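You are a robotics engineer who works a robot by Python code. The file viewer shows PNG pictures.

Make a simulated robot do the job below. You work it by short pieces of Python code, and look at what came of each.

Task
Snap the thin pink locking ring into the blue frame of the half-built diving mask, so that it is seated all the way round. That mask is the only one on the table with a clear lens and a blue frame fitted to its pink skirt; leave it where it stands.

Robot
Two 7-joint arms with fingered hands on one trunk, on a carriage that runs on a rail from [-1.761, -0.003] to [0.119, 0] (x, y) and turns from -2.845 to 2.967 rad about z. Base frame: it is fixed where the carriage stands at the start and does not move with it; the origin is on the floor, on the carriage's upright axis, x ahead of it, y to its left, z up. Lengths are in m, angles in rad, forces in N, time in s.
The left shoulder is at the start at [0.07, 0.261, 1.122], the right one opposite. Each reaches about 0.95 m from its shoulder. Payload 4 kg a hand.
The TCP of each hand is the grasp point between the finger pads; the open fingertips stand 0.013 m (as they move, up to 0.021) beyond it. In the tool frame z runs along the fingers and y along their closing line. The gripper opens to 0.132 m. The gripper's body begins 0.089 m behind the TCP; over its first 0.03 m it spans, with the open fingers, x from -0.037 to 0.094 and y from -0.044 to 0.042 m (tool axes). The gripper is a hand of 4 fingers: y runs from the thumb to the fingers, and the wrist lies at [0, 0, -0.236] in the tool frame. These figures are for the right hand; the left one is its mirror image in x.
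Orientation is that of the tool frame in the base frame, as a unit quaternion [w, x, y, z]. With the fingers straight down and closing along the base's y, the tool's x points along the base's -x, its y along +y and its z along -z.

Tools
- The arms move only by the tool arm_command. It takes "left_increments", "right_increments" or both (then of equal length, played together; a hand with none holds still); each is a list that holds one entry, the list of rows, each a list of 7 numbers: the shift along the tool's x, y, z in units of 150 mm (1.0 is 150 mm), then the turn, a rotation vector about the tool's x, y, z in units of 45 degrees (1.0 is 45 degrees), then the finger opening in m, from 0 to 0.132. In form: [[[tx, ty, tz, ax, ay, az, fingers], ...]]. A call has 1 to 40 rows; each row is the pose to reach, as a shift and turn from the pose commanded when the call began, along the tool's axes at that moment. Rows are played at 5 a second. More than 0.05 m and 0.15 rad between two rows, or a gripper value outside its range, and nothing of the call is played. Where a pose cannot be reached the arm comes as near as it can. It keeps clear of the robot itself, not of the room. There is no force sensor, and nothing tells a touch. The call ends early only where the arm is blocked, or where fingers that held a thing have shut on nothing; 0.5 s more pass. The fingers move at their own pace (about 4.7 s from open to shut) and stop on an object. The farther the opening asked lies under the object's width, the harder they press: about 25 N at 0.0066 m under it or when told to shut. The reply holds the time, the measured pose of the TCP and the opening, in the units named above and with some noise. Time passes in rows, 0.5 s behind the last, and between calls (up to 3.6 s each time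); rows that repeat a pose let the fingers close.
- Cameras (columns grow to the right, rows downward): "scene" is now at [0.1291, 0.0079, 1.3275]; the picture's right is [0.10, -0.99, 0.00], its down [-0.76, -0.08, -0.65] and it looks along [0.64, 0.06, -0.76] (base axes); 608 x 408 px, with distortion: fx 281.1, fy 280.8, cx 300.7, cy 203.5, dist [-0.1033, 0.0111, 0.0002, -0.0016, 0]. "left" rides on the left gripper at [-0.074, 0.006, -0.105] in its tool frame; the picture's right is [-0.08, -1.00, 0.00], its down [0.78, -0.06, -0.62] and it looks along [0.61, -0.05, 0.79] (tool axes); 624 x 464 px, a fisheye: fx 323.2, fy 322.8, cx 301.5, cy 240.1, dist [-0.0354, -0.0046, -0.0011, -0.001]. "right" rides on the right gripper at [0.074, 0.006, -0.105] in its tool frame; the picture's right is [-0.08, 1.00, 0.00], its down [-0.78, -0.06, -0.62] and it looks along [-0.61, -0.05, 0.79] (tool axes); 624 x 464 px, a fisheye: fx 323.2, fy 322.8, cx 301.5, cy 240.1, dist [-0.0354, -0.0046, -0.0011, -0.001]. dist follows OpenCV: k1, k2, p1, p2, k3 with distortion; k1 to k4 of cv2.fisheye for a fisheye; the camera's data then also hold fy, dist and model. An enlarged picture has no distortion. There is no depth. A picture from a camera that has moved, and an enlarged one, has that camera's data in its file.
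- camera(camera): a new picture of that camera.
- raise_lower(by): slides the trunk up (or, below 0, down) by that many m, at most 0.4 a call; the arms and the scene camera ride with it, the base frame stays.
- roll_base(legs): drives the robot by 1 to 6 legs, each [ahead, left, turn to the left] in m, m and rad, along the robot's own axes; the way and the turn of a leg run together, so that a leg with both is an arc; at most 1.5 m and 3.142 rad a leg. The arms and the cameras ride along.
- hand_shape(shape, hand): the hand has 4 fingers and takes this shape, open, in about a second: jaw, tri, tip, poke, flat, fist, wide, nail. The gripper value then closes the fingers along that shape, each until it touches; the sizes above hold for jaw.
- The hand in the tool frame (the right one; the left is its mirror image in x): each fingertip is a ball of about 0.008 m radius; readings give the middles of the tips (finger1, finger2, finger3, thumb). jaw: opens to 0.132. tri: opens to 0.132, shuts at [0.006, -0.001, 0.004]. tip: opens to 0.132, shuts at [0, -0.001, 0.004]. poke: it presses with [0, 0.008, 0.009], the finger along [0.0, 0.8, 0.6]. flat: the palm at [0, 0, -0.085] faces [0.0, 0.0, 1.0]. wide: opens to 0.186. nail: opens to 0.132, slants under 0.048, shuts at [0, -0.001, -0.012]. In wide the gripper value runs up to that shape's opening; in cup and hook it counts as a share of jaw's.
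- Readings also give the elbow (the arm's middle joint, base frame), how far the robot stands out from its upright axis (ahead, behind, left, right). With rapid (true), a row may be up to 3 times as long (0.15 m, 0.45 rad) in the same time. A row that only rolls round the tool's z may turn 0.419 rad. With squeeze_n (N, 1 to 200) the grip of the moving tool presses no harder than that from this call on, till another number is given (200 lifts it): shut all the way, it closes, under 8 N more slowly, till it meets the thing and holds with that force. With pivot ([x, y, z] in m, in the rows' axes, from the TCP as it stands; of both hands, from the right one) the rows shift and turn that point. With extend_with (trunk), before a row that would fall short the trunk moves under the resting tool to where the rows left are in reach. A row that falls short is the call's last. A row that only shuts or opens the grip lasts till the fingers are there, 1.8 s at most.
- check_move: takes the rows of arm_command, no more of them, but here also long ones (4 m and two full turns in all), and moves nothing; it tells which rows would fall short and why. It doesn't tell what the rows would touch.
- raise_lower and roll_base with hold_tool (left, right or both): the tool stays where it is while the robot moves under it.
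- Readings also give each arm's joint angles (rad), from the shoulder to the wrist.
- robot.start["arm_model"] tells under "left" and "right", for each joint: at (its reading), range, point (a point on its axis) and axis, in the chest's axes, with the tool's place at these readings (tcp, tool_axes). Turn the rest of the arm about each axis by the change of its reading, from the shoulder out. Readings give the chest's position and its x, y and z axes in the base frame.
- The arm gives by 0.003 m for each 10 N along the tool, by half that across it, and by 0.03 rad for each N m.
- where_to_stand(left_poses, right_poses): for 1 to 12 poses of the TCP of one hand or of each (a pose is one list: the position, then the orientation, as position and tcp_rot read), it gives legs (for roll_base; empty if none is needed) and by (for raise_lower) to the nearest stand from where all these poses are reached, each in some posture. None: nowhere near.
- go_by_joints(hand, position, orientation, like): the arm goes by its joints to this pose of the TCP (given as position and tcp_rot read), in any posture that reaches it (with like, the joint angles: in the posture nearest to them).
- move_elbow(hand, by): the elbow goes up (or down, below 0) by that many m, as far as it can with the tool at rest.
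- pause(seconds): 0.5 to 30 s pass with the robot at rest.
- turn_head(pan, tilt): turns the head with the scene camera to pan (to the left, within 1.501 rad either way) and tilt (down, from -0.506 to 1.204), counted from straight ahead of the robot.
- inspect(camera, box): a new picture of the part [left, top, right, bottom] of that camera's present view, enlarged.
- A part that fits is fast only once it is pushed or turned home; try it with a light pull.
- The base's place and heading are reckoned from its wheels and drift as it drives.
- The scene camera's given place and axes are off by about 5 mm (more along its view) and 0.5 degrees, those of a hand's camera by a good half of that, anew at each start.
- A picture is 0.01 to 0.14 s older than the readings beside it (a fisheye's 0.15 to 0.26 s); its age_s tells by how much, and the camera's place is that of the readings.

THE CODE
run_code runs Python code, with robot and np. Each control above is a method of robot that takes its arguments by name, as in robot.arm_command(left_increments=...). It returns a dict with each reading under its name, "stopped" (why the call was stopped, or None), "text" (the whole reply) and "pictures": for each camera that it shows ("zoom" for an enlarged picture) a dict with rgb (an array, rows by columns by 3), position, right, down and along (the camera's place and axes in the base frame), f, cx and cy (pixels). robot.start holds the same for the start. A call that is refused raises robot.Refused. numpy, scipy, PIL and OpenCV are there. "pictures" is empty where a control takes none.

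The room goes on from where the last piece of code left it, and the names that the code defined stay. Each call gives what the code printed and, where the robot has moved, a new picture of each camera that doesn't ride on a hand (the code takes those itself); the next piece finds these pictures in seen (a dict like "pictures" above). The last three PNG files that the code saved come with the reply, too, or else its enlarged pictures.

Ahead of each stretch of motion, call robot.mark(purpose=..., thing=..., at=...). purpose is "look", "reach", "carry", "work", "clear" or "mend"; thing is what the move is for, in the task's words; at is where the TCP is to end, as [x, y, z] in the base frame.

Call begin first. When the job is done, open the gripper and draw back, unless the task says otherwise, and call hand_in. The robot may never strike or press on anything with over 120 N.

Request:
begin()

```text
The code runs in /workdir/runs/start0.
time_s: 0.0
left_position: [0.5653, 0.4039, 1.0369]
left_tcp_rot: [0.0, 0.0, 1.0, 0.0]
left_opening: 0.1319
left_shape: jaw
left_fingertips: [[-0.0232, 0.0733, 0.0047], [-0.0007, 0.0745, 0.0054], [0.0228, 0.0741, 0.0049], [0.0001, -0.0765, 0.005]]
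left_joint angles: [1.569, 0.974, -1.124, 1.398, -1.653, 2.011, -1.164]
left_elbow: [0.304, 0.5531, 1.1343]
right_position: [0.6603, -0.1171, 1.0366]
right_tcp_rot: [0.0, -0.001, 1.0, 0.0]
right_opening: 0.1318
right_shape: jaw
right_fingertips: [[0.0233, 0.0744, 0.0051], [-0.0004, 0.0741, 0.0046], [-0.023, 0.0734, 0.0042], [0.0006, -0.0748, 0.0031]]
right_joint angles: [1.571, 0.284, -1.124, 1.393, 1.485, -2.011, -0.482]
right_elbow: [0.4354, -0.3369, 1.1354]
trunk travel left (down, up): [-0.599, 0.341]
robot x, y, heading: [-0.0006, 0.0024, -0.003]
stands out: [0.708, 1.971, 0.629, 0.42]
chest position: [-0.0005, 0.0001, 1.1221]
chest axes: [[1.0, 0.0, 0.0], [0.0, 1.0, 0.0], [0.0, 0.0, 1.0]]
head pan, tilt: [0.099, 0.867]
at 0 s; pictures: scene
```

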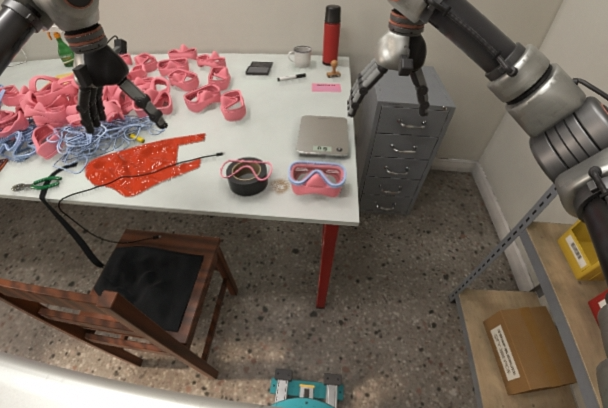

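```python
print(robot.start.keys())
for k,v in robot.start.items():
    if k not in('pictures','text'): print(k,v)
from PIL import Image
def save(p,name):
    Image.fromarray(np.asarray(p['rgb']).astype(np.uint8)).save(name)
r=robot.inspect(camera='scene',box=[210,130,360,230])
z=r['pictures']['zoom']; print({k:v for k,v in z.items() if k!='rgb'}, z['rgb'].shape); save(z,'a.png'); z0=z
r=robot.inspect(camera='scene',box=[280,150,356,204]); z1=r['pictures']['zoom'];save(z1,'b.png')
r=robot.inspect(camera='scene',box=[210,148,286,202]); z2=r['pictures']['zoom'];save(z2,'c.png')
print(r['text'])
```

```text
dict_keys(['stopped', 'text', 'time_s', 'left_position', 'left_tcp_rot', 'left_opening', 'left_shape', 'left_fingertips', 'left_joint angles', 'left_elbow', 'right_position', 'right_tcp_rot', 'right_opening', 'right_shape', 'right_fingertips', 'right_joint angles', 'right_elbow', 'trunk travel left (down, up)', 'robot x, y, heading', 'stands out', 'chest position', 'chest axes', 'head pan, tilt', 'pictures', 'arm_model'])
stopped None
time_s 0.0
left_position [0.5653, 0.4039, 1.0369]
left_tcp_rot [0.0, 0.0, 1.0, 0.0]
left_opening 0.1319
left_shape jaw
left_fingertips [[-0.0232, 0.0733, 0.0047], [-0.0007, 0.0745, 0.0054], [0.0228, 0.0741, 0.0049], [0.0001, -0.0765, 0.005]]
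left_joint angles [1.569, 0.974, -1.124, 1.398, -1.653, 2.011, -1.164]
left_elbow [0.304, 0.5531, 1.1343]
right_position [0.6603, -0.1171, 1.0366]
right_tcp_rot [0.0, -0.001, 1.0, 0.0]
right_opening 0.1318
right_shape jaw
right_fingertips [[0.0233, 0.0744, 0.0051], [-0.0004, 0.0741, 0.0046], [-0.023, 0.0734, 0.0042], [0.0006, -0.0748, 0.0031]]
right_joint angles [1.571, 0.284, -1.124, 1.393, 1.485, -2.011, -0.482]
right_elbow [0.4354, -0.3369, 1.1354]
trunk travel left (down, up) [-0.599, 0.341]
robot x, y, heading [-0.0006, 0.0024, -0.003]
stands out [0.708, 1.971, 0.629, 0.42]
chest position [-0.0005, 0.0001, 1.1221]
chest axes [[1.0, 0.0, 0.0], [0.0, 1.0, 0.0], [0.0, 0.0, 1.0]]
head pan, tilt [0.099, 0.867]
arm_model {'left': {'at': [1.56992, 0.97302, -1.12364, 1.39783, -1.65335, 2.00992, -1.16431], 'range': [[-1.15192, 2.96706], [-0.40143, 2.56563], [-2.56563, 2.56563], [0.03491, 2.51327], [-2.86234, 2.86234], [-2.00713, 2.00713], [-3.00197, 3.00197]], 'point': [[0.07, 0.1879, 0.0], [0.07, 0.261, 0.0], [0.1329, 0.3534, -0.0001], [0.3031, 0.5531, 0.0133], [0.4043, 0.5435, 0.056], [0.5655, 0.4037, 0.1515], [0.5655, 0.4037, 0.0965]], 'axis': [[0.0, -1.0, 0.0], [0.0009, 0.0, 1.0], [-0.5628, -0.8266, 0.0005], [0.3566, -0.2433, -0.902], [-0.8315, 0.3576, -0.4251], [0.3952, 0.9186, -0.0002], [0.0001, 0.0002, 1.0]], 'slides': [False, False, False, False, False, False, False], 'tcp': [0.5655, 0.4037, -0.0849], 'tool_axes': [[-1.0, -0.0003, 0.0001], [-0.0003, 1.0, -0.0002], [-0.0001, -0.0002, -1.0]]}, 'right': {'at': [1.57045, 0.28519, -1.12399, 1.3933, 1.4858, -2.0101, -0.48241], 'range': [[-1.15192, 2.96706], [-0.40143, 2.56563], [-2.56563, 2.56563], [0.03491, 2.51327], [-2.86234, 2.86234], [-2.00713, 2.00713], [-3.00197, 3.00197]], 'point': [[0.07, -0.1879, 0.0], [0.07, -0.261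, 0.0], [0.1773, -0.2925, 0.0], [0.4355, -0.3387, 0.0134], [0.508, -0.2674, 0.056], [0.6596, -0.1172, 0.1515], [0.6596, -0.1172, 0.0965]], 'axis': [[0.0, -1.0, 0.0], [-0.0004, 0.0, -1.0], [0.9596, -0.2813, -0.0003], [-0.1212, -0.4147, 0.9019], [0.4193, 0.8021, 0.4252], [0.8862, -0.4633, 0.0002], [0.0001, -0.0002, -1.0]], 'slides': [False, False, False, False, False, False, False], 'tcp': [0.6596, -0.1172, -0.0849], 'tool_axes': [[-1.0, -0.0007, -0.0001], [-0.0007, 1.0, -0.0002], [0.0001, -0.0002, -1.0]]}}
{'position': array([0.1291, 0.0079, 1.3275]), 'right': array([ 0.0994, -0.995 ,  0.    ]), 'down': array([-0.7592, -0.0758, -0.6465]), 'along': array([ 0.6433,  0.0642, -0.7629]), 'f': 1122.6, 'cx': 367.9, 'cy': 300.7, 'age_s': 0.099} (410, 608, 3)
7.47 times; it has an f, cx and cy of its own
at 0 s; pictures: a.png, b.png, c.png
```

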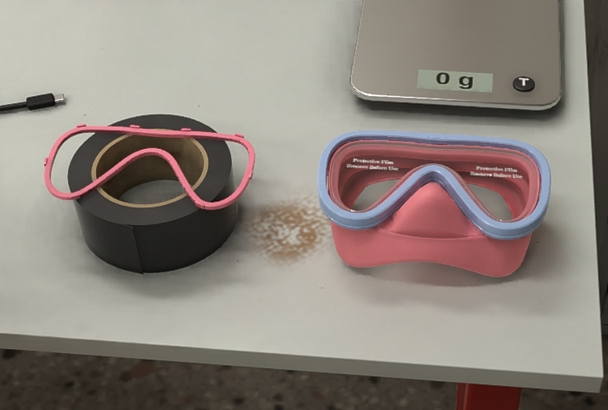

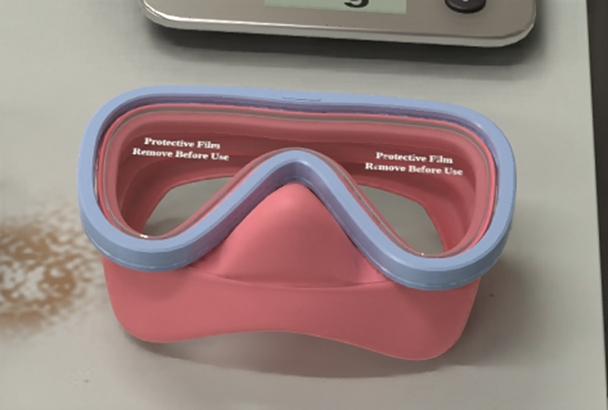

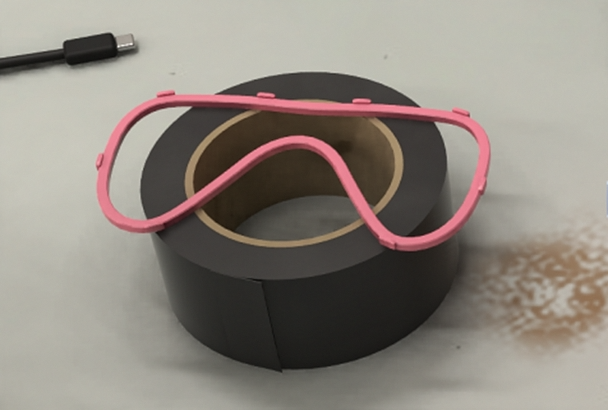

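```python
S0=robot.camera(camera='scene')['pictures']['scene']
R0=robot.camera(camera='right')['pictures']['right'];L0=robot.camera(camera='left')['pictures']['left']
for p in (S0,R0,L0): print({k:v for k,v in p.items() if k!='rgb'})
save(R0,'a.png');save(L0,'b.png')
```

```text
{'position': array([0.1291, 0.0079, 1.3275]), 'right': array([ 0.0994, -0.995 ,  0.    ]), 'down': array([-0.7592, -0.0758, -0.6465]), 'along': array([ 0.6433,  0.0642, -0.7629]), 'f': 281.1, 'cx': 300.7, 'cy': 203.5, 'fy': 280.8, 'dist': array([-0.1033,  0.0111,  0.0002, -0.0016,  0.    ]), 'model': 'radial', 'age_s': 0.099}
{'position': array([ 0.5851, -0.1102,  1.1429]), 'right': array([ 0.0766,  0.9971, -0.0011]), 'down': array([ 0.7848, -0.0597,  0.6168]), 'along': array([ 0.6149, -0.0482, -0.7871]), 'f': 323.2, 'cx': 301.5, 'cy': 240.1, 'fy': 322.8, 'dist': array([-0.0354, -0.0046, -0.0011, -0.001 ]), 'model': 'fisheye', 'age_s': 0.195}
{'position': array([0.639 , 0.4089, 1.142 ]), 'right': array([ 7.690e-02, -9.971e-01,  4.000e-04]), 'down': array([-0.7838, -0.0603,  0.6181]), 'along': array([-0.6163, -0.0479, -0.7861]), 'f': 323.2, 'cx': 301.5, 'cy': 240.1, 'fy': 322.8, 'dist': array([-0.0354, -0.0046, -0.0011, -0.001 ]), 'model': 'fisheye', 'age_s': 0.165}
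at 0 s; pictures: a.png, b.png
```

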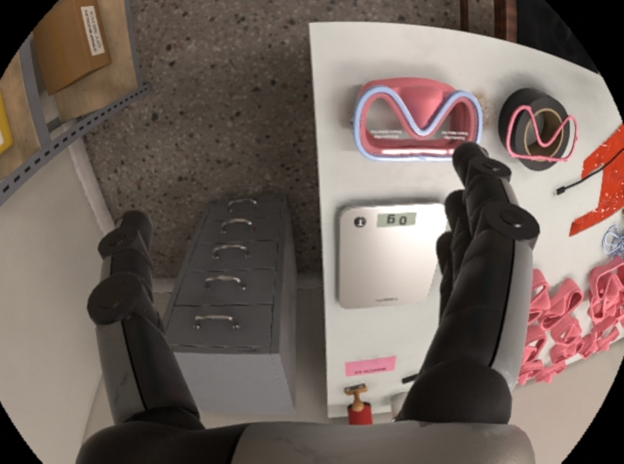

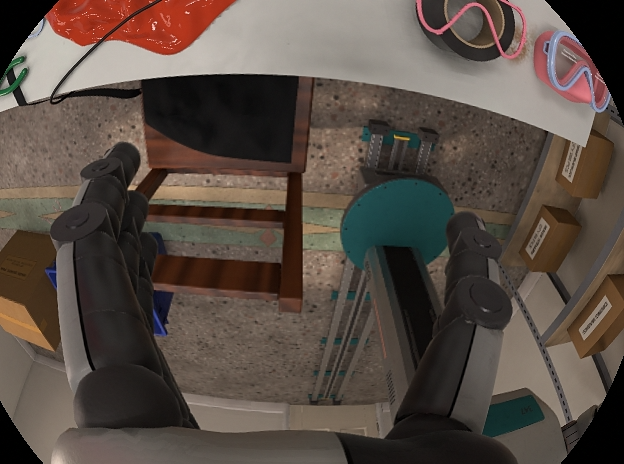

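```python
zr1=robot.inspect(camera='right',box=[345,65,495,175])['pictures']['zoom'];save(zr1,'a.png')
zr2=robot.inspect(camera='right',box=[480,80,600,180])['pictures']['zoom'];save(zr2,'b.png')
zl1=robot.inspect(camera='left',box=[410,0,624,125])['pictures']['zoom'];save(zl1,'c.png')
for p in (zr1,zr2,zl1,z1,z2): print({k:v for k,v in p.items() if k!='rgb'},p['rgb'].shape)
```

```text
{'position': array([ 0.5851, -0.1102,  1.1429]), 'right': array([ 0.0766,  0.9971, -0.0011]), 'down': array([ 0.7848, -0.0597,  0.6168]), 'along': array([ 0.6149, -0.0482, -0.7871]), 'f': 926.8, 'cx': -127.7, 'cy': 747.8, 'age_s': 0.195} (624, 624, 3)
{'position': array([ 0.5851, -0.1102,  1.1429]), 'right': array([ 0.0766,  0.9971, -0.0011]), 'down': array([ 0.7848, -0.0597,  0.6168]), 'along': array([ 0.6149, -0.0482, -0.7871]), 'f': 549.4, 'cx': -349.0, 'cy': 631.8, 'age_s': 0.195} (624, 624, 3)
{'position': array([0.639 , 0.4089, 1.142 ]), 'right': array([ 7.690e-02, -9.971e-01,  4.000e-04]), 'down': array([-0.7838, -0.0603,  0.6181]), 'along': array([-0.6163, -0.0479, -0.7861]), 'f': 351.5, 'cx': -129.8, 'cy': 753.5, 'age_s': 0.165} (624, 624, 3)
{'position': array([0.1291, 0.0079, 1.3275]), 'right': array([ 0.0994, -0.995 ,  0.    ]), 'down': array([-0.7592, -0.0758, -0.6465]), 'along': array([ 0.6433,  0.0642, -0.7629]), 'f': 2110.8, 'cx': 172.4, 'cy': 405.7, 'age_s': 0.099} (410, 608, 3)
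{'position': array([0.1291, 0.0079, 1.3275]), 'right': array([ 0.0994, -0.995 ,  0.    ]), 'down': array([-0.7592, -0.0758, -0.6465]), 'along': array([ 0.6433,  0.0642, -0.7629]), 'f': 2099.0, 'cx': 702.0, 'cy': 421.0, 'age_s': 0.099} (410, 608, 3)
at 0 s; pictures: a.png, b.png, c.png
```

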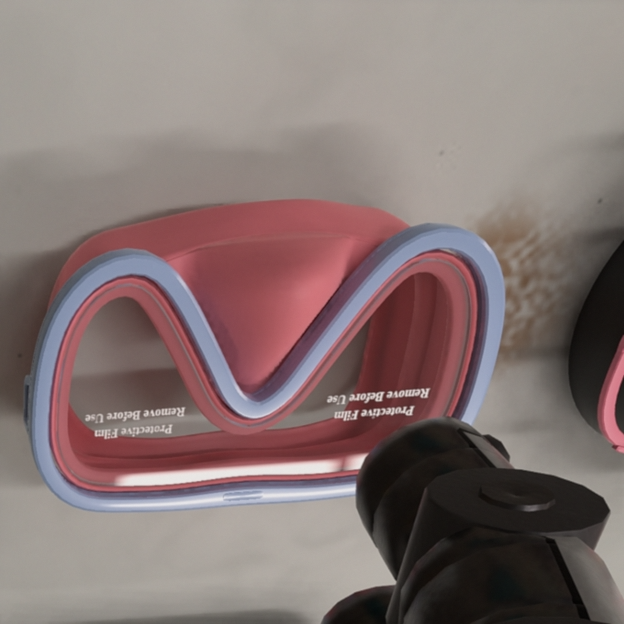

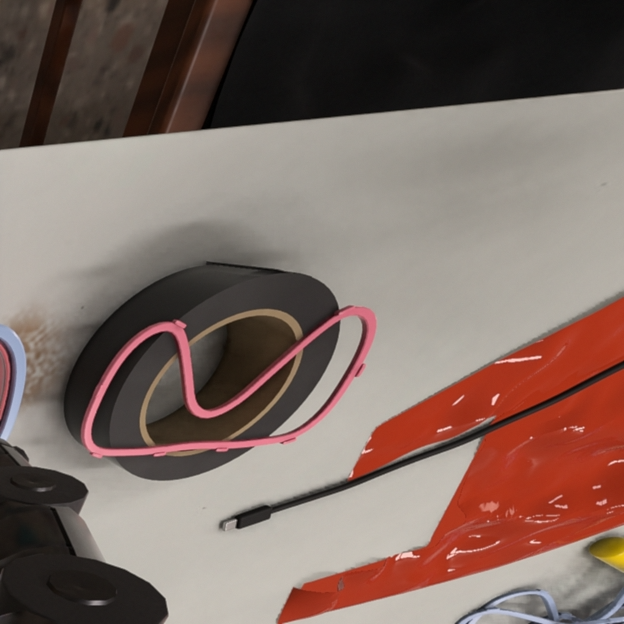

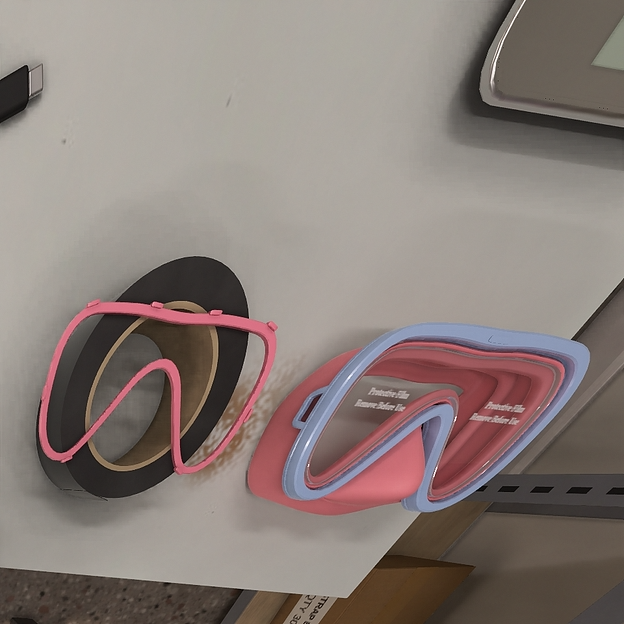

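```python
import cv2
def ray(p,uv):
    u,v=uv
    if 'model' in p:
        K=np.array([[p['f'],0,p['cx']],[0,p['fy'],p['cy']],[0,0,1]])
        pt=np.array([[[u,v]]],float)
        if p['model']=='fisheye': x,y=cv2.fisheye.undistortPoints(pt,K,np.array(p['dist']))[0,0]
        else: x,y=cv2.undistortPoints(pt,K,np.array(p['dist']))[0,0]
    else: x,y=(u-p['cx'])/p['f'],(v-p['cy'])/p['f']
    d=x*np.array(p['right'])+y*np.array(p['down'])+np.array(p['along'])
    return np.array(p['position']),d/np.linalg.norm(d)
def tri(obs):
    A=np.zeros((3,3));b=np.zeros(3);rs=[ray(p,uv) for p,uv in obs]
    for o,d in rs:
        M=np.eye(3)-np.outer(d,d);A+=M;b+=M@o
    X=np.linalg.solve(A,b)
    return X,[round(1000*np.linalg.norm(np.cross(X-o,d)),1) for o,d in rs]
def onz(p,uv,z):
    o,d=ray(p,uv);return o+d*(z-o[2])/d[2]
def proj(p,X):
    X=np.asarray(X,float);D=X-np.array(p['position'])
    x=D@np.array(p['right']);y=D@np.array(p['down']);zz=D@np.array(p['along'])
    if 'model' in p:
        k=p['dist']
        if p['model']=='fisheye':
            r=np.hypot(x,y);th=np.arctan2(r,zz);td=th*(1+k[0]*th**2+k[1]*th**4+k[2]*th**6+k[3]*th**8)
            a,b=td*x/r,td*y/r
        else:
            a,b=x/zz,y/zz;r2=a*a+b*b;s=1+k[0]*r2+k[1]*r2**2
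            a,b=a*s+2*k[2]*a*b+k[3]*(r2+2*a*a),b*s+k[2]*(r2+2*b*b)+2*k[3]*a*b
        return np.stack([p['f']*a+p['cx'],p['fy']*b+p['cy']],-1)
    return np.stack([p['f']*x/zz+p['cx'],p['f']*y/zz+p['cy']],-1)
np.set_printoptions(precision=4,suppress=True)
lug=[((167,93),(289,440),(94,302)),((266,95),(222,449),(158,305)),((361,101),(160,453),(216,312)),((461,111),(97,456),(273,325)),((388,243),(180,324),(180,472))]
for a,b,c in lug:
    print(tri([(z2,a),(zr2,b),(zl1,c)]),tri([(z2,a),(zr2,b)]),tri([(zr2,b),(zl1,c)]))
print('usb',tri([(z2,(133,41)),(zr2,(222,526)),(zl1,(42,78))]))
print('logo',tri([(z1,(301,99)),(zr1,(242,495)),(zl1,(499,341))]),tri([(z1,(301,99)),(zr1,(242,495))]))
print('nose',tri([(z1,(291,155)),(zr1,(252,409)),(zl1,(445,409))]))
print('text P left',tri([(z1,(146,141)),(zr1,(413,410)),(zl1,(371,392))]),tri([(z1,(146,141)),(zr1,(413,410))]))
print('text P right',tri([(z1,(378,156)),(zr1,(171,429)),(zl1,(487,406))]),tri([(z1,(378,156)),(zr1,(171,429))]))
print('text e right',tri([(z1,(461,172)),(zr1,(87,418))]))
print('speck',tri([(z2,(172,73)),(zl1,(64,141))]),tri([(z2,(383,57)),(zl1,(229,101))]))
```

```text
(array([0.7327, 0.2774, 0.7932]), [np.float64(6.1), np.float64(4.3), np.float64(3.6)]) (array([0.7318, 0.279 , 0.7915]), [np.float64(4.9), np.float64(4.9)]) (array([0.7335, 0.2776, 0.7988]), [np.float64(0.9), np.float64(0.9)])
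(array([0.7344, 0.2379, 0.7944]), [np.float64(6.3), np.float64(4.1), np.float64(3.7)]) (array([0.7349, 0.2408, 0.791 ]), [np.float64(4.8), np.float64(4.8)]) (array([0.7354, 0.238 , 0.7999]), [np.float64(0.6), np.float64(0.6)])
(array([0.7343, 0.2003, 0.7947]), [np.float64(6.2), np.float64(3.7), np.float64(4.0)]) (array([0.7351, 0.2034, 0.7905]), [np.float64(4.5), np.float64(4.5)]) (array([0.7353, 0.2004, 0.7999]), [np.float64(0.8), np.float64(0.8)])
(array([0.7324, 0.1608, 0.7951]), [np.float64(6.5), np.float64(4.1), np.float64(3.8)]) (array([0.7345, 0.1645, 0.7894]), [np.float64(4.7), np.float64(4.7)]) (array([0.7335, 0.1611, 0.8004]), [np.float64(0.3), np.float64(0.3)])
(array([0.6584, 0.1746, 0.7954]), [np.float64(6.2), np.float64(4.5), np.float64(3.4)]) (array([0.6598, 0.1784, 0.7902]), [np.float64(4.7), np.float64(4.7)]) (array([0.6601, 0.175 , 0.8009]), [np.float64(0.1), np.float64(0.1)])
usb (array([0.8228, 0.3263, 0.7417]), [np.float64(6.5), np.float64(3.9), np.float64(4.4)])
logo (array([0.7357, 0.0184, 0.8019]), [np.float64(6.5), np.float64(3.3), np.float64(4.2)]) (array([0.7425, 0.022 , 0.7899]), [np.float64(3.0), np.float64(3.0)])
nose (array([0.7044, 0.0186, 0.801 ]), [np.float64(6.2), np.float64(1.9), np.float64(4.7)])
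text P left (array([0.7087, 0.0749, 0.7998]), [np.float64(6.1), np.float64(3.6), np.float64(3.8)]) (array([0.7123, 0.0786, 0.7917]), [np.float64(3.8), np.float64(3.8)])
text P right (array([ 0.7089, -0.0112,  0.7997]), [np.float64(5.9), np.float64(3.3), np.float64(3.9)]) (array([ 0.7148, -0.0085,  0.7882]), [np.float64(2.7), np.float64(2.7)])
text e right (array([ 0.7089, -0.04  ,  0.7878]), [np.float64(1.9), np.float64(1.9)])
speck (array([0.8094, 0.3038, 0.7325]), [np.float64(4.4), np.float64(4.4)]) (array([0.8261, 0.2135, 0.7368]), [np.float64(5.7), np.float64(5.7)])
at 0 s; pictures: none, as the robot has not moved
```

```python
def ortho(p,z,x0,x1,y0,y1,s=0.00025,grid=True):
    # picture: up=+x, left=+y
    xs=np.arange(x1,x0,-s);ys=np.arange(y1,y0,-s)
    X,Y=np.meshgrid(xs,ys,indexing='ij')
    uv=proj(p,np.stack([X,Y,np.full_like(X,z)],-1)).astype(np.float32)
    im=cv2.remap(np.asarray(p['rgb']).astype(np.uint8),uv[...,0],uv[...,1],cv2.INTER_CUBIC)
    if grid:
        for x in np.arange(np.ceil(x0*100),x1*100):
            r=int(round((x1-x/100)/s));cv2.line(im,(0,r),(8,r),(255,255,0),1);cv2.putText(im,'%d'%x,(9,r+4),0,0.35,(255,255,0))
            for y in np.arange(np.ceil(y0*100),y1*100):
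                c=int(round((y1-y/100)/s));cv2.circle(im,(c,r),1,(0,255,0),-1)
        for y in np.arange(np.ceil(y0*100),y1*100):
            c=int(round((y1-y/100)/s));cv2.putText(im,'%d'%y,(c-6,12),0,0.35,(255,255,0))
    return im
def sv(im,n): Image.fromarray(im).save(n)
zl2=robot.inspect(camera='left',box=[412,0,532,70])['pictures']['zoom']
zl3=robot.inspect(camera='left',box=[528,22,620,118])['pictures']['zoom']
zr3=robot.inspect(camera='right',box=[500,98,582,168])['pictures']['zoom']
a=[ortho(p,0.80,0.63,0.76,0.12,0.32) for p in (zr3,zl2,z2)]
sv(np.vstack(a),'a.png')
a=[ortho(p,0.808,0.63,0.76,-0.08,0.12) for p in (zr1,zl3,z1)]
sv(np.vstack(a),'b.png')
sv(np.hstack([zl2['rgb'],zl3['rgb'],zr3['rgb']]) if zl2['rgb'].shape==zl3['rgb'].shape==zr3['rgb'].shape else zl3['rgb'],'c.png')
```

```text
at 0 s; pictures: a.png, b.png, c.png
```

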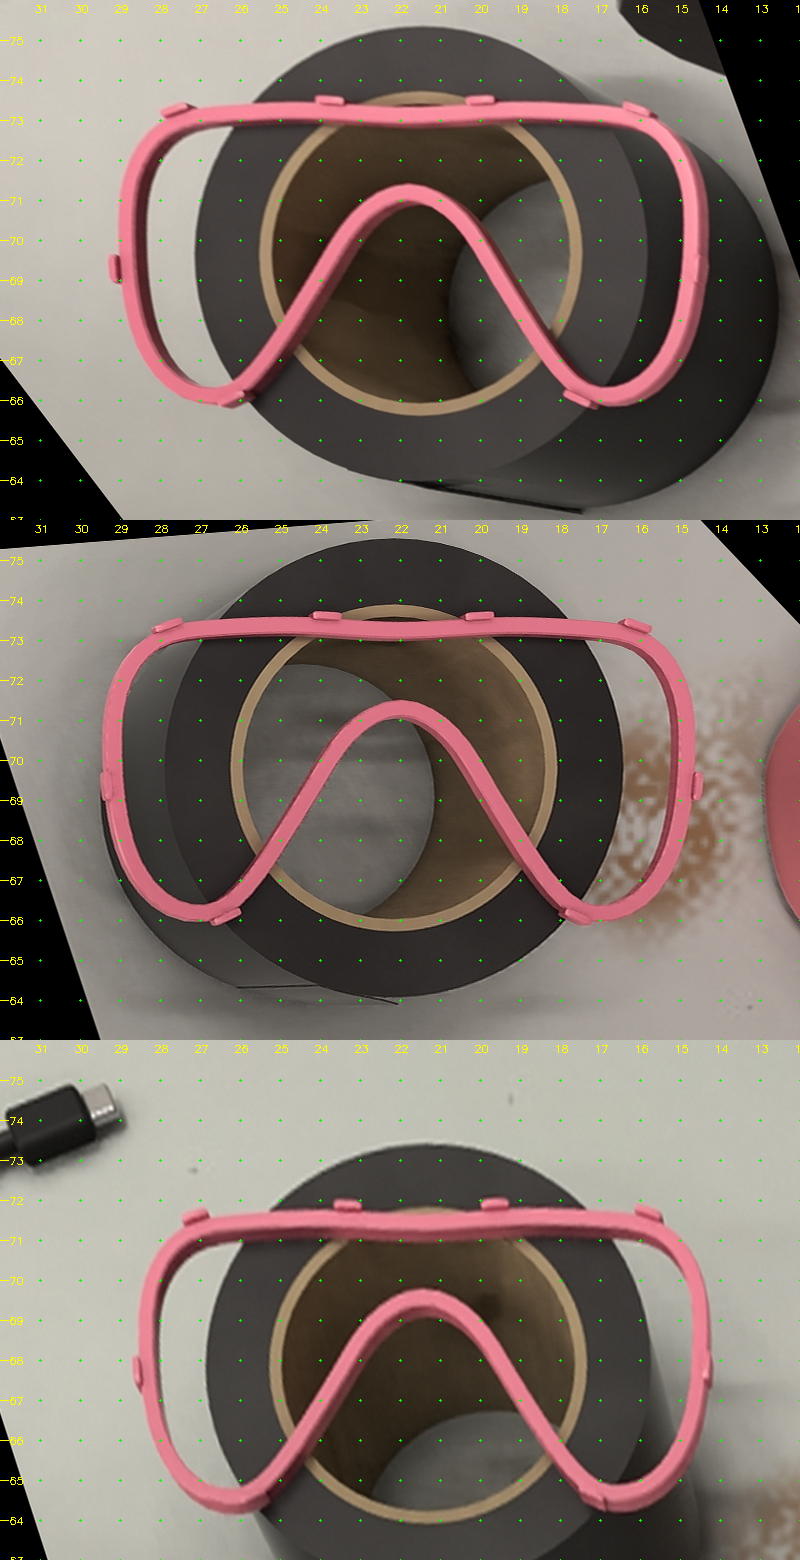

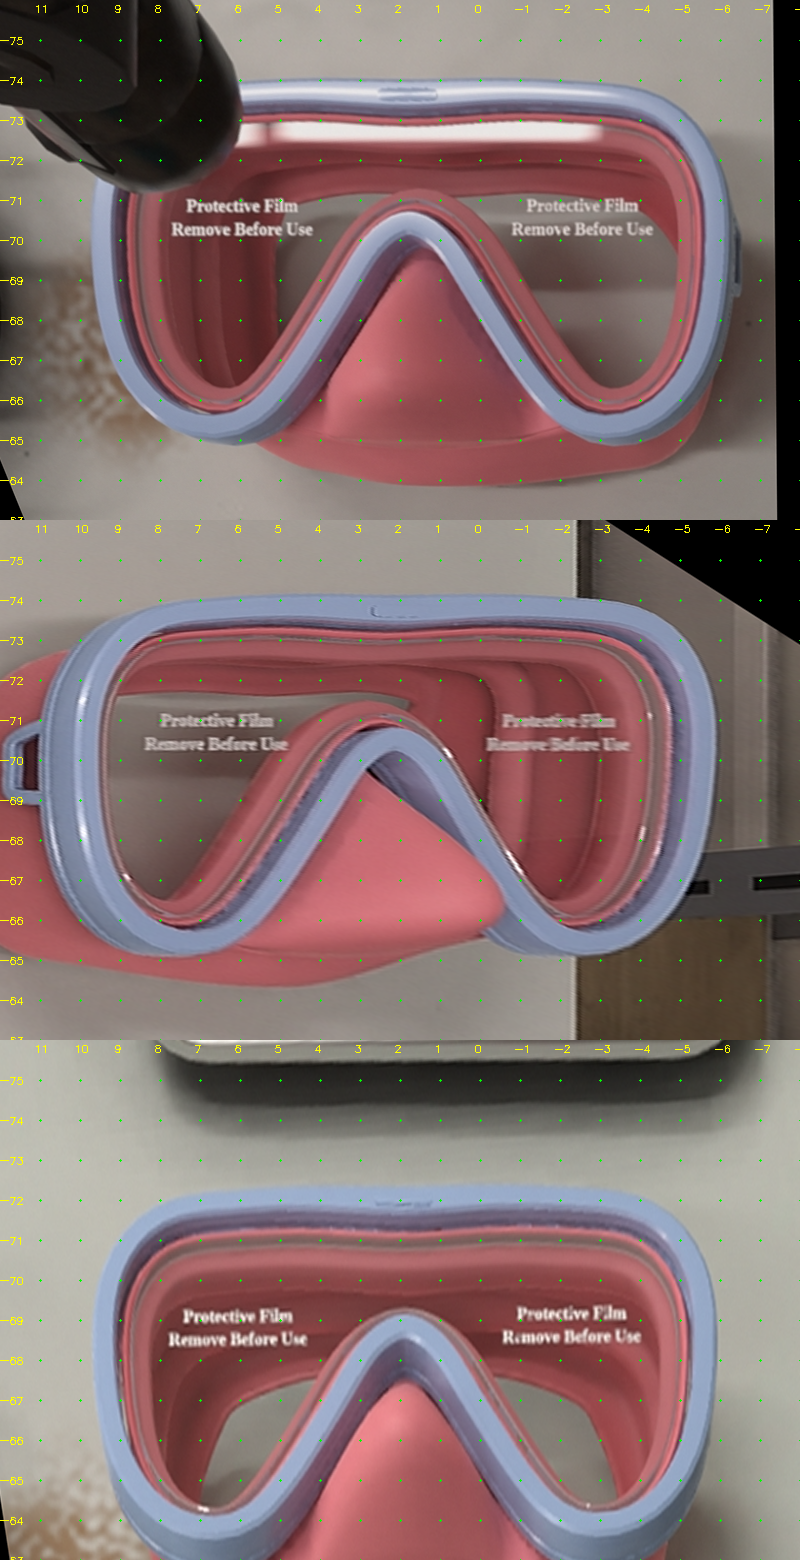

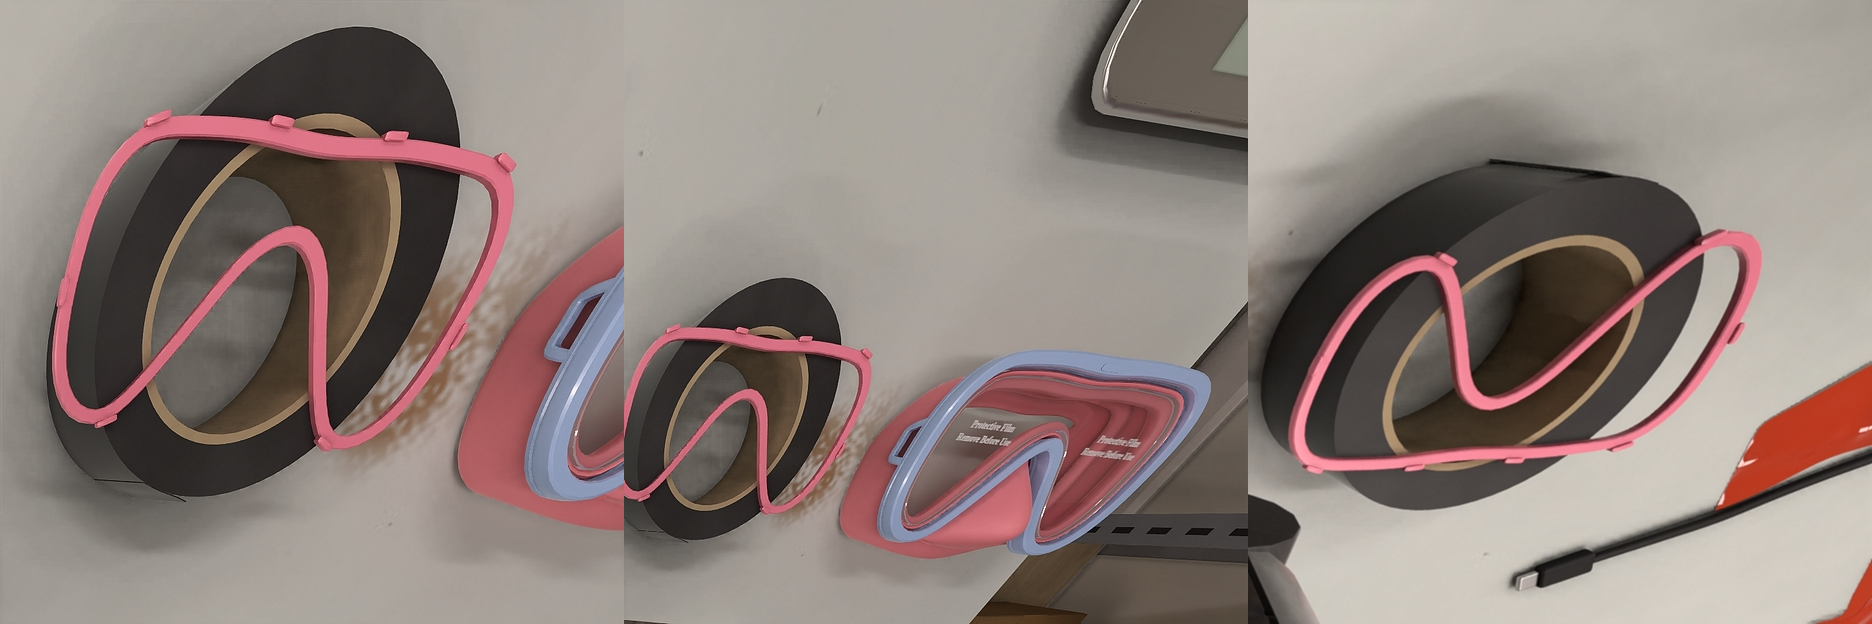

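```python
def Z(cam,box): return robot.inspect(camera=cam,box=[int(b) for b in box])['pictures']['zoom']
def tile(ims,n,cols=3,h=520):
    ims=[np.asarray(i['rgb'] if isinstance(i,dict) else i).astype(np.uint8) for i in ims]
    ims=[cv2.resize(i,(int(i.shape[1]*h/i.shape[0]),h),interpolation=cv2.INTER_CUBIC) for i in ims]
    rows=[np.hstack(ims[k:k+cols]) for k in range(0,len(ims),cols)]
    W=max(r.shape[1] for r in rows)
    sv(np.vstack([np.pad(r,((0,0),(0,W-r.shape[1]),(0,0))) for r in rows]),n)
def br(p,g=0.55): return (255*(np.asarray(p['rgb'])/255.)**g).astype(np.uint8)
tile([br(Z('scene',[335,20,445,130])),br(Z('scene',[60,40,180,145])),br(Z('right',[80,195,190,330])),br(Z('right',[420,130,550,270]))],'a.png',2)
tile([Z('scene',[216,155,246,180]),Z('scene',[246,158,276,186]),Z('scene',[286,156,320,188]),Z('scene',[316,158,350,190])],'b.png',2)
tile([Z('right',[350,120,400,165]),Z('right',[440,85,490,130]),Z('left',[545,25,590,70]),Z('left',[495,0,530,40])],'c.png',2,620)
```

```text
at 0 s; pictures: a.png, b.png, c.png
```

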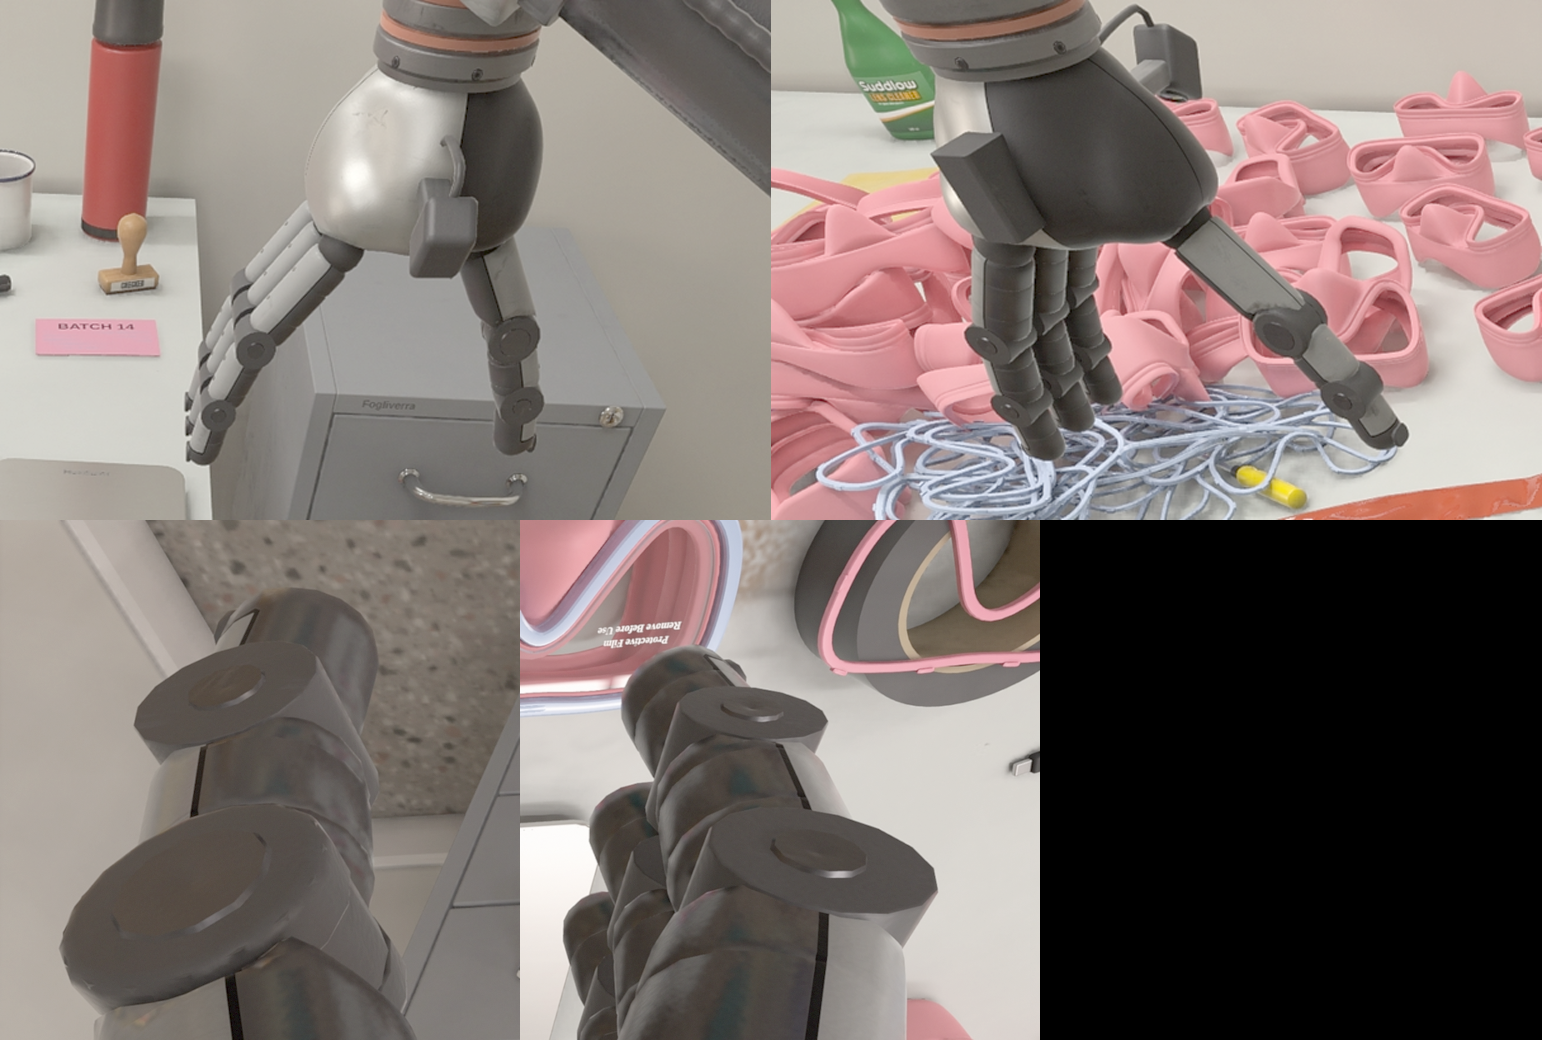

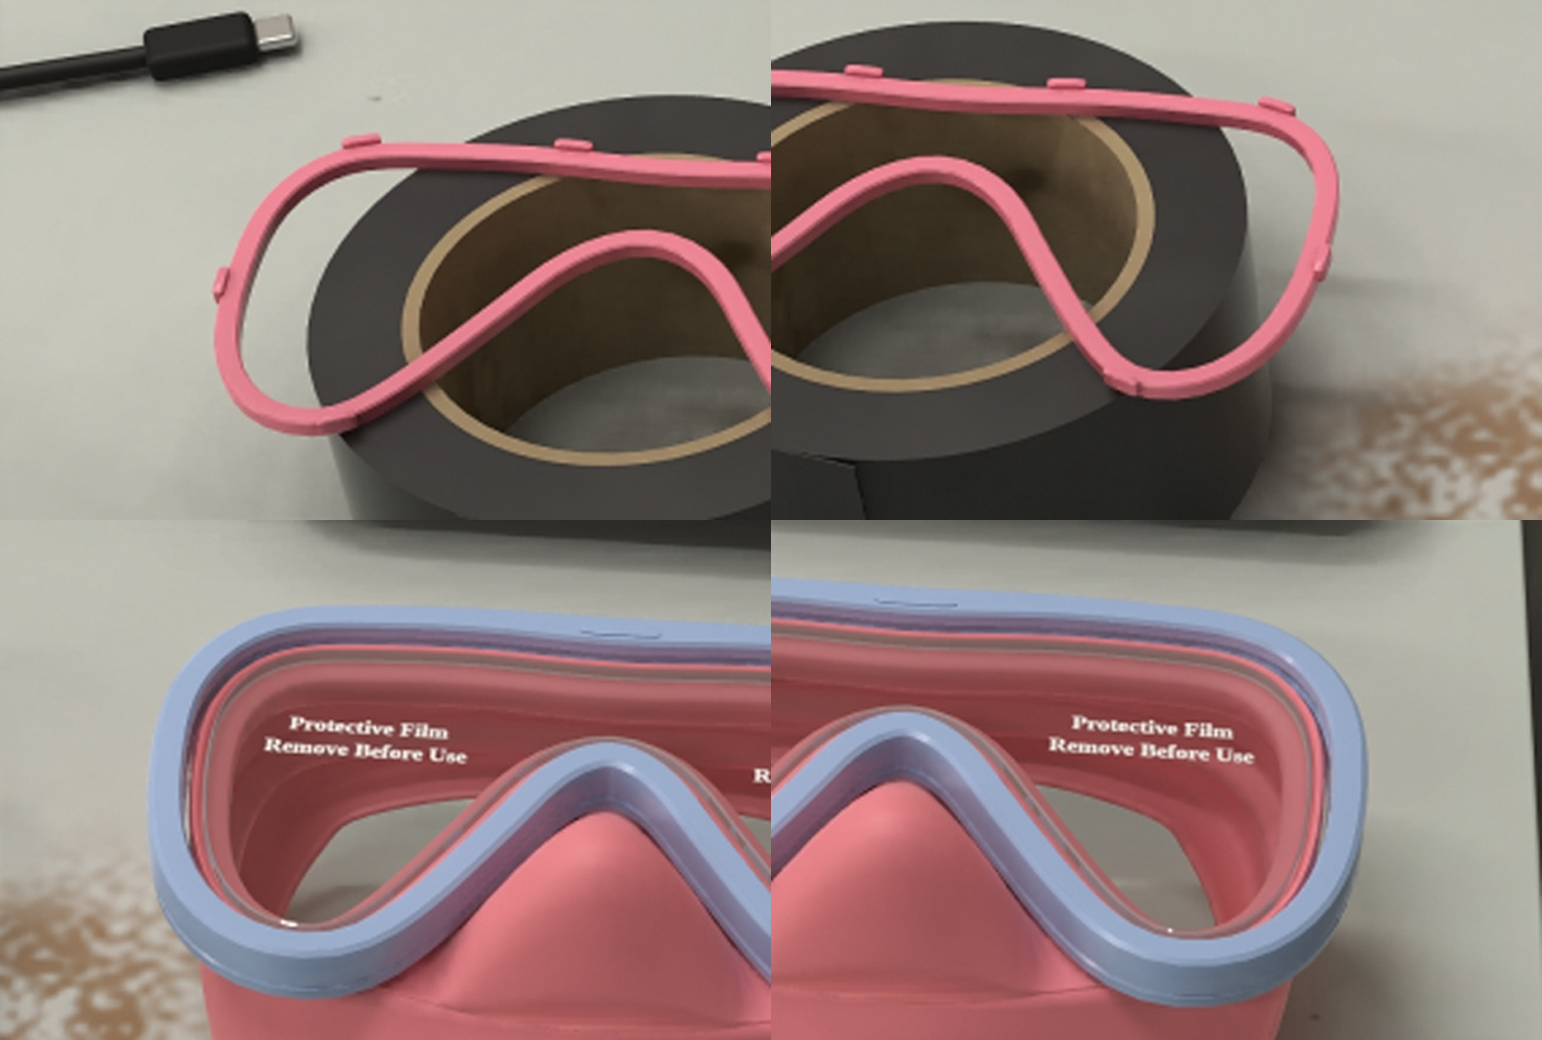

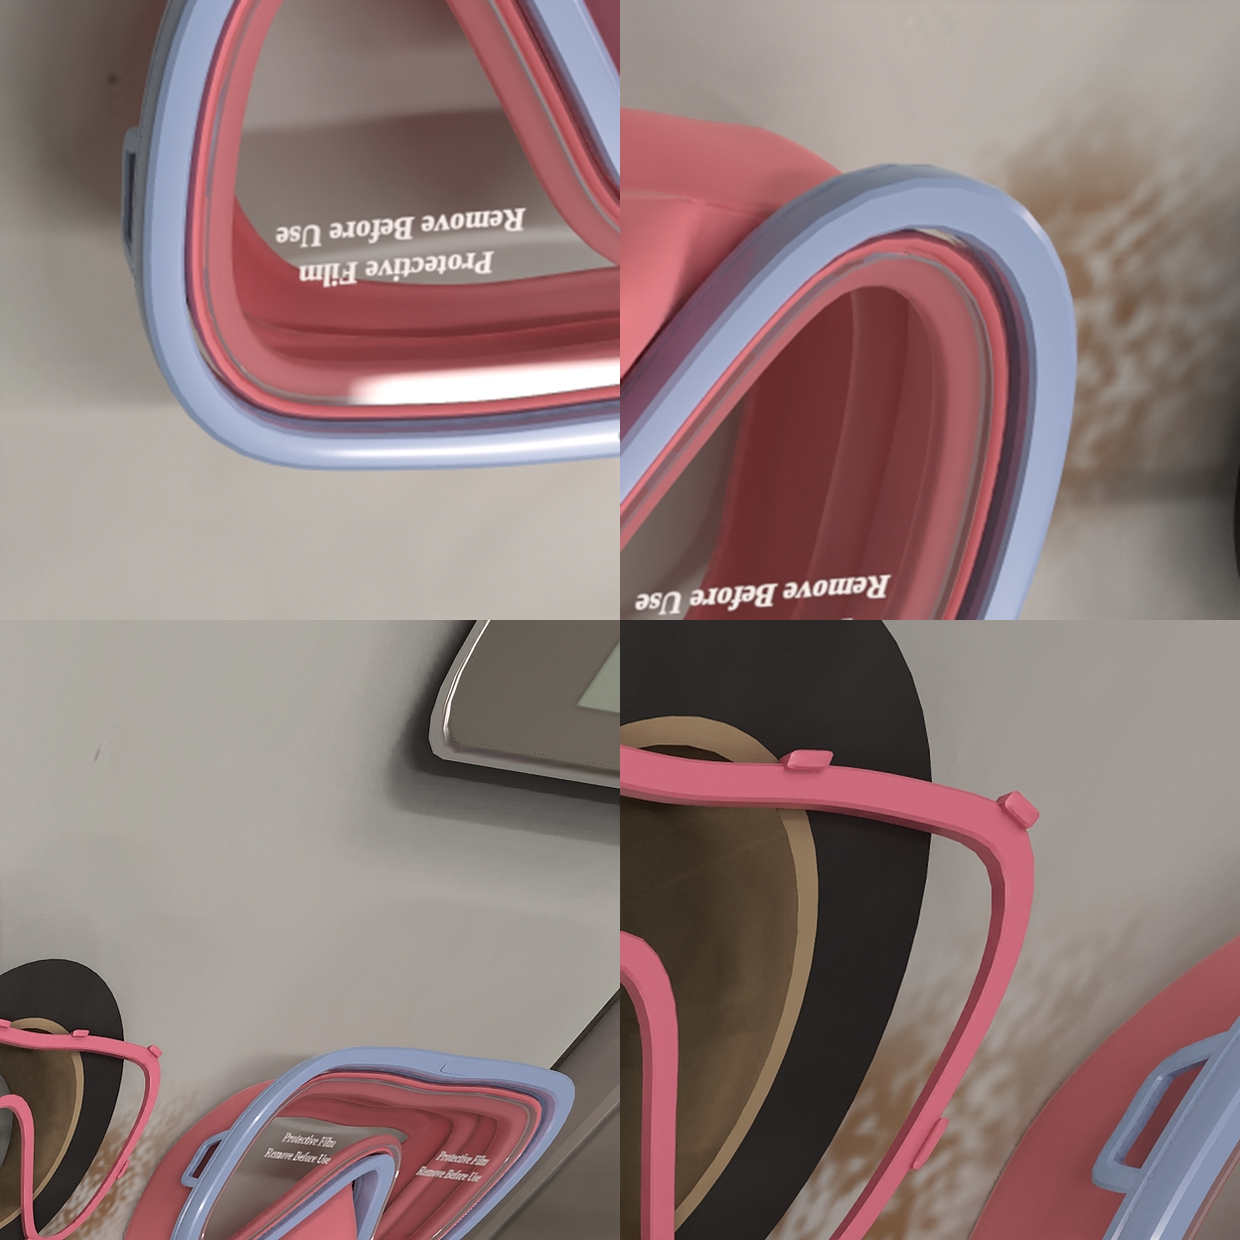

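```python
from scipy.spatial.transform import Rotation as Rot, Slerp
from scipy.optimize import least_squares
def o2w(c,r,z,x1,y1,s=0.00025): return np.array([x1-r*s,y1-c*s,z])
F={}
rl=[(175,108),(329,100),(480,100),(636,108),(115,268),(700,270),(236,399),(578,398),(421,253.5)]
ll=[(168,105),(327,96),(479,96),(637,106),(107,265),(698,265),(226,397),(579,396),(394,247.5)]
sl=[(195,174),(348,164),(495,163),(648,171),(138,330),(706,328),(255,460),(594,457),(428,324.5)]
for i in range(9): F['lug%d'%i if i<8 else 'tape']={c:o2w(*l[i],0.80,0.76,0.32) for c,l in zip('RLS',(rl,ll,sl))}
for n,t in dict(tL=[(242,206),(217,201),(238,277)],tR=[(582,206),(559,201),(571,273)],tL2=[(242,229.5),(216.5,224.5),(238,299)],tR2=[(582,229.5),(558,224.5),(571.5,296.5)],logo=[(408,94),(398,91),(403,164)]).items():
    F[n]={c:o2w(*q,0.808,0.76,0.12) for c,q in zip('RLS',t)}
F['usb']={'S':onz(z2,(133,41),.75),'R':onz(zr2,(222,526),.75),'L':onz(zl1,(42,78),.75)}
F['speck']={'S':onz(z2,(172,73),.75),'L':onz(zl1,(64,141),.75)}
cams={'R':R0,'L':L0,'S':S0};names=list(F)
def res(v):
    out=[]
    for k,c in enumerate('RLS'):
        dt,dr=v[6*k:6*k+3],v[6*k+3:6*k+6];s=1.8 if c=='S' else 1
        al=cams[c]['along'];out+=list((dt-0.5*al*(dt@al))/(0.002*s))+list(dr/(0.0035*s))
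        for j,n in enumerate(names):
            if c in F[n]:
                d=F[n][c]-cams[c]['position'];d=Rot.from_rotvec(dr).apply(d/np.linalg.norm(d))
                out+=list(np.cross(v[18+3*j:21+3*j]-cams[c]['position']-dt,d)/0.0003)
    return np.array(out)
v0=np.r_[np.zeros(18),np.concatenate([F[n]['L'] for n in names])]
s=least_squares(res,v0,x_scale=0.001);print(s.cost,s.x[:18].reshape(3,6))
for j,n in enumerate(names): print(n,s.x[18+3*j:21+3*j])
def q2R(q): return Rot.from_quat([q[1],q[2],q[3],q[0]])
def R2q(R): q=R.as_quat();return [float(q[3]),float(q[0]),float(q[1]),float(q[2])]
Rdown=q2R([0,0,1,0]);Rg=Rot.from_euler('z',-90,degrees=True)*Rdown;print(Rg.as_matrix())
P=[[0.722,0.219,0.79],[0.722,0.219,0.86],[0.722,0.019,0.86],[0.722,0.019,0.80],[0.73,-0.05,0.81],[0.66,-0.03,0.81]]
print(robot.where_to_stand(left_poses=[p+R2q(Rg) for p in P[:4]])['text'])
print(robot.where_to_stand(left_poses=[p+R2q(Rg) for p in P])['text'])
print(robot.where_to_stand(right_poses=[p+R2q(Rg) for p in P])['text'])
```

```text
15.431975700822246 [[-0.0011 -0.0003 -0.0008  0.002  -0.0034  0.0015]
 [-0.0003 -0.0004 -0.0016 -0.0011  0.0022  0.0016]
 [-0.0022  0.0018  0.0101  0.0005 -0.0048 -0.0039]]
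lug0 [0.7328 0.2777 0.7997]
lug1 [0.7347 0.2384 0.8002]
lug2 [0.7348 0.2007 0.8002]
lug3 [0.7325 0.1614 0.8003]
lug4 [0.6928 0.2927 0.7995]
lug5 [0.6926 0.1462 0.7998]
lug6 [0.66   0.2629 0.7989]
lug7 [0.66   0.1757 0.7999]
tape [0.6977 0.2194 0.796 ]
tL [0.7099 0.0621 0.8038]
tR [ 0.71   -0.0239  0.8041]
tL2 [0.704  0.0621 0.8038]
tR2 [ 0.7041 -0.024   0.8039]
logo [0.737  0.0193 0.8059]
usb [0.8213 0.3255 0.7495]
speck [0.805  0.3045 0.747 ]
[[-0.  1.  0.]
 [ 1.  0.  0.]
 [ 0.  0. -1.]]
legs: [[0.0733, 0.0001, 0.0], [0.0, 0.0, -0.262]]
by: 0.0
legs: [[0.1162, 0.0002, 0.0], [0.0, 0.0, -0.262]]
by: 0.0
legs: [[0.1162, 0.0002, 0.0], [0.0, 0.0, 0.524]]
by: 0.0
at 0 s; pictures: scene
```

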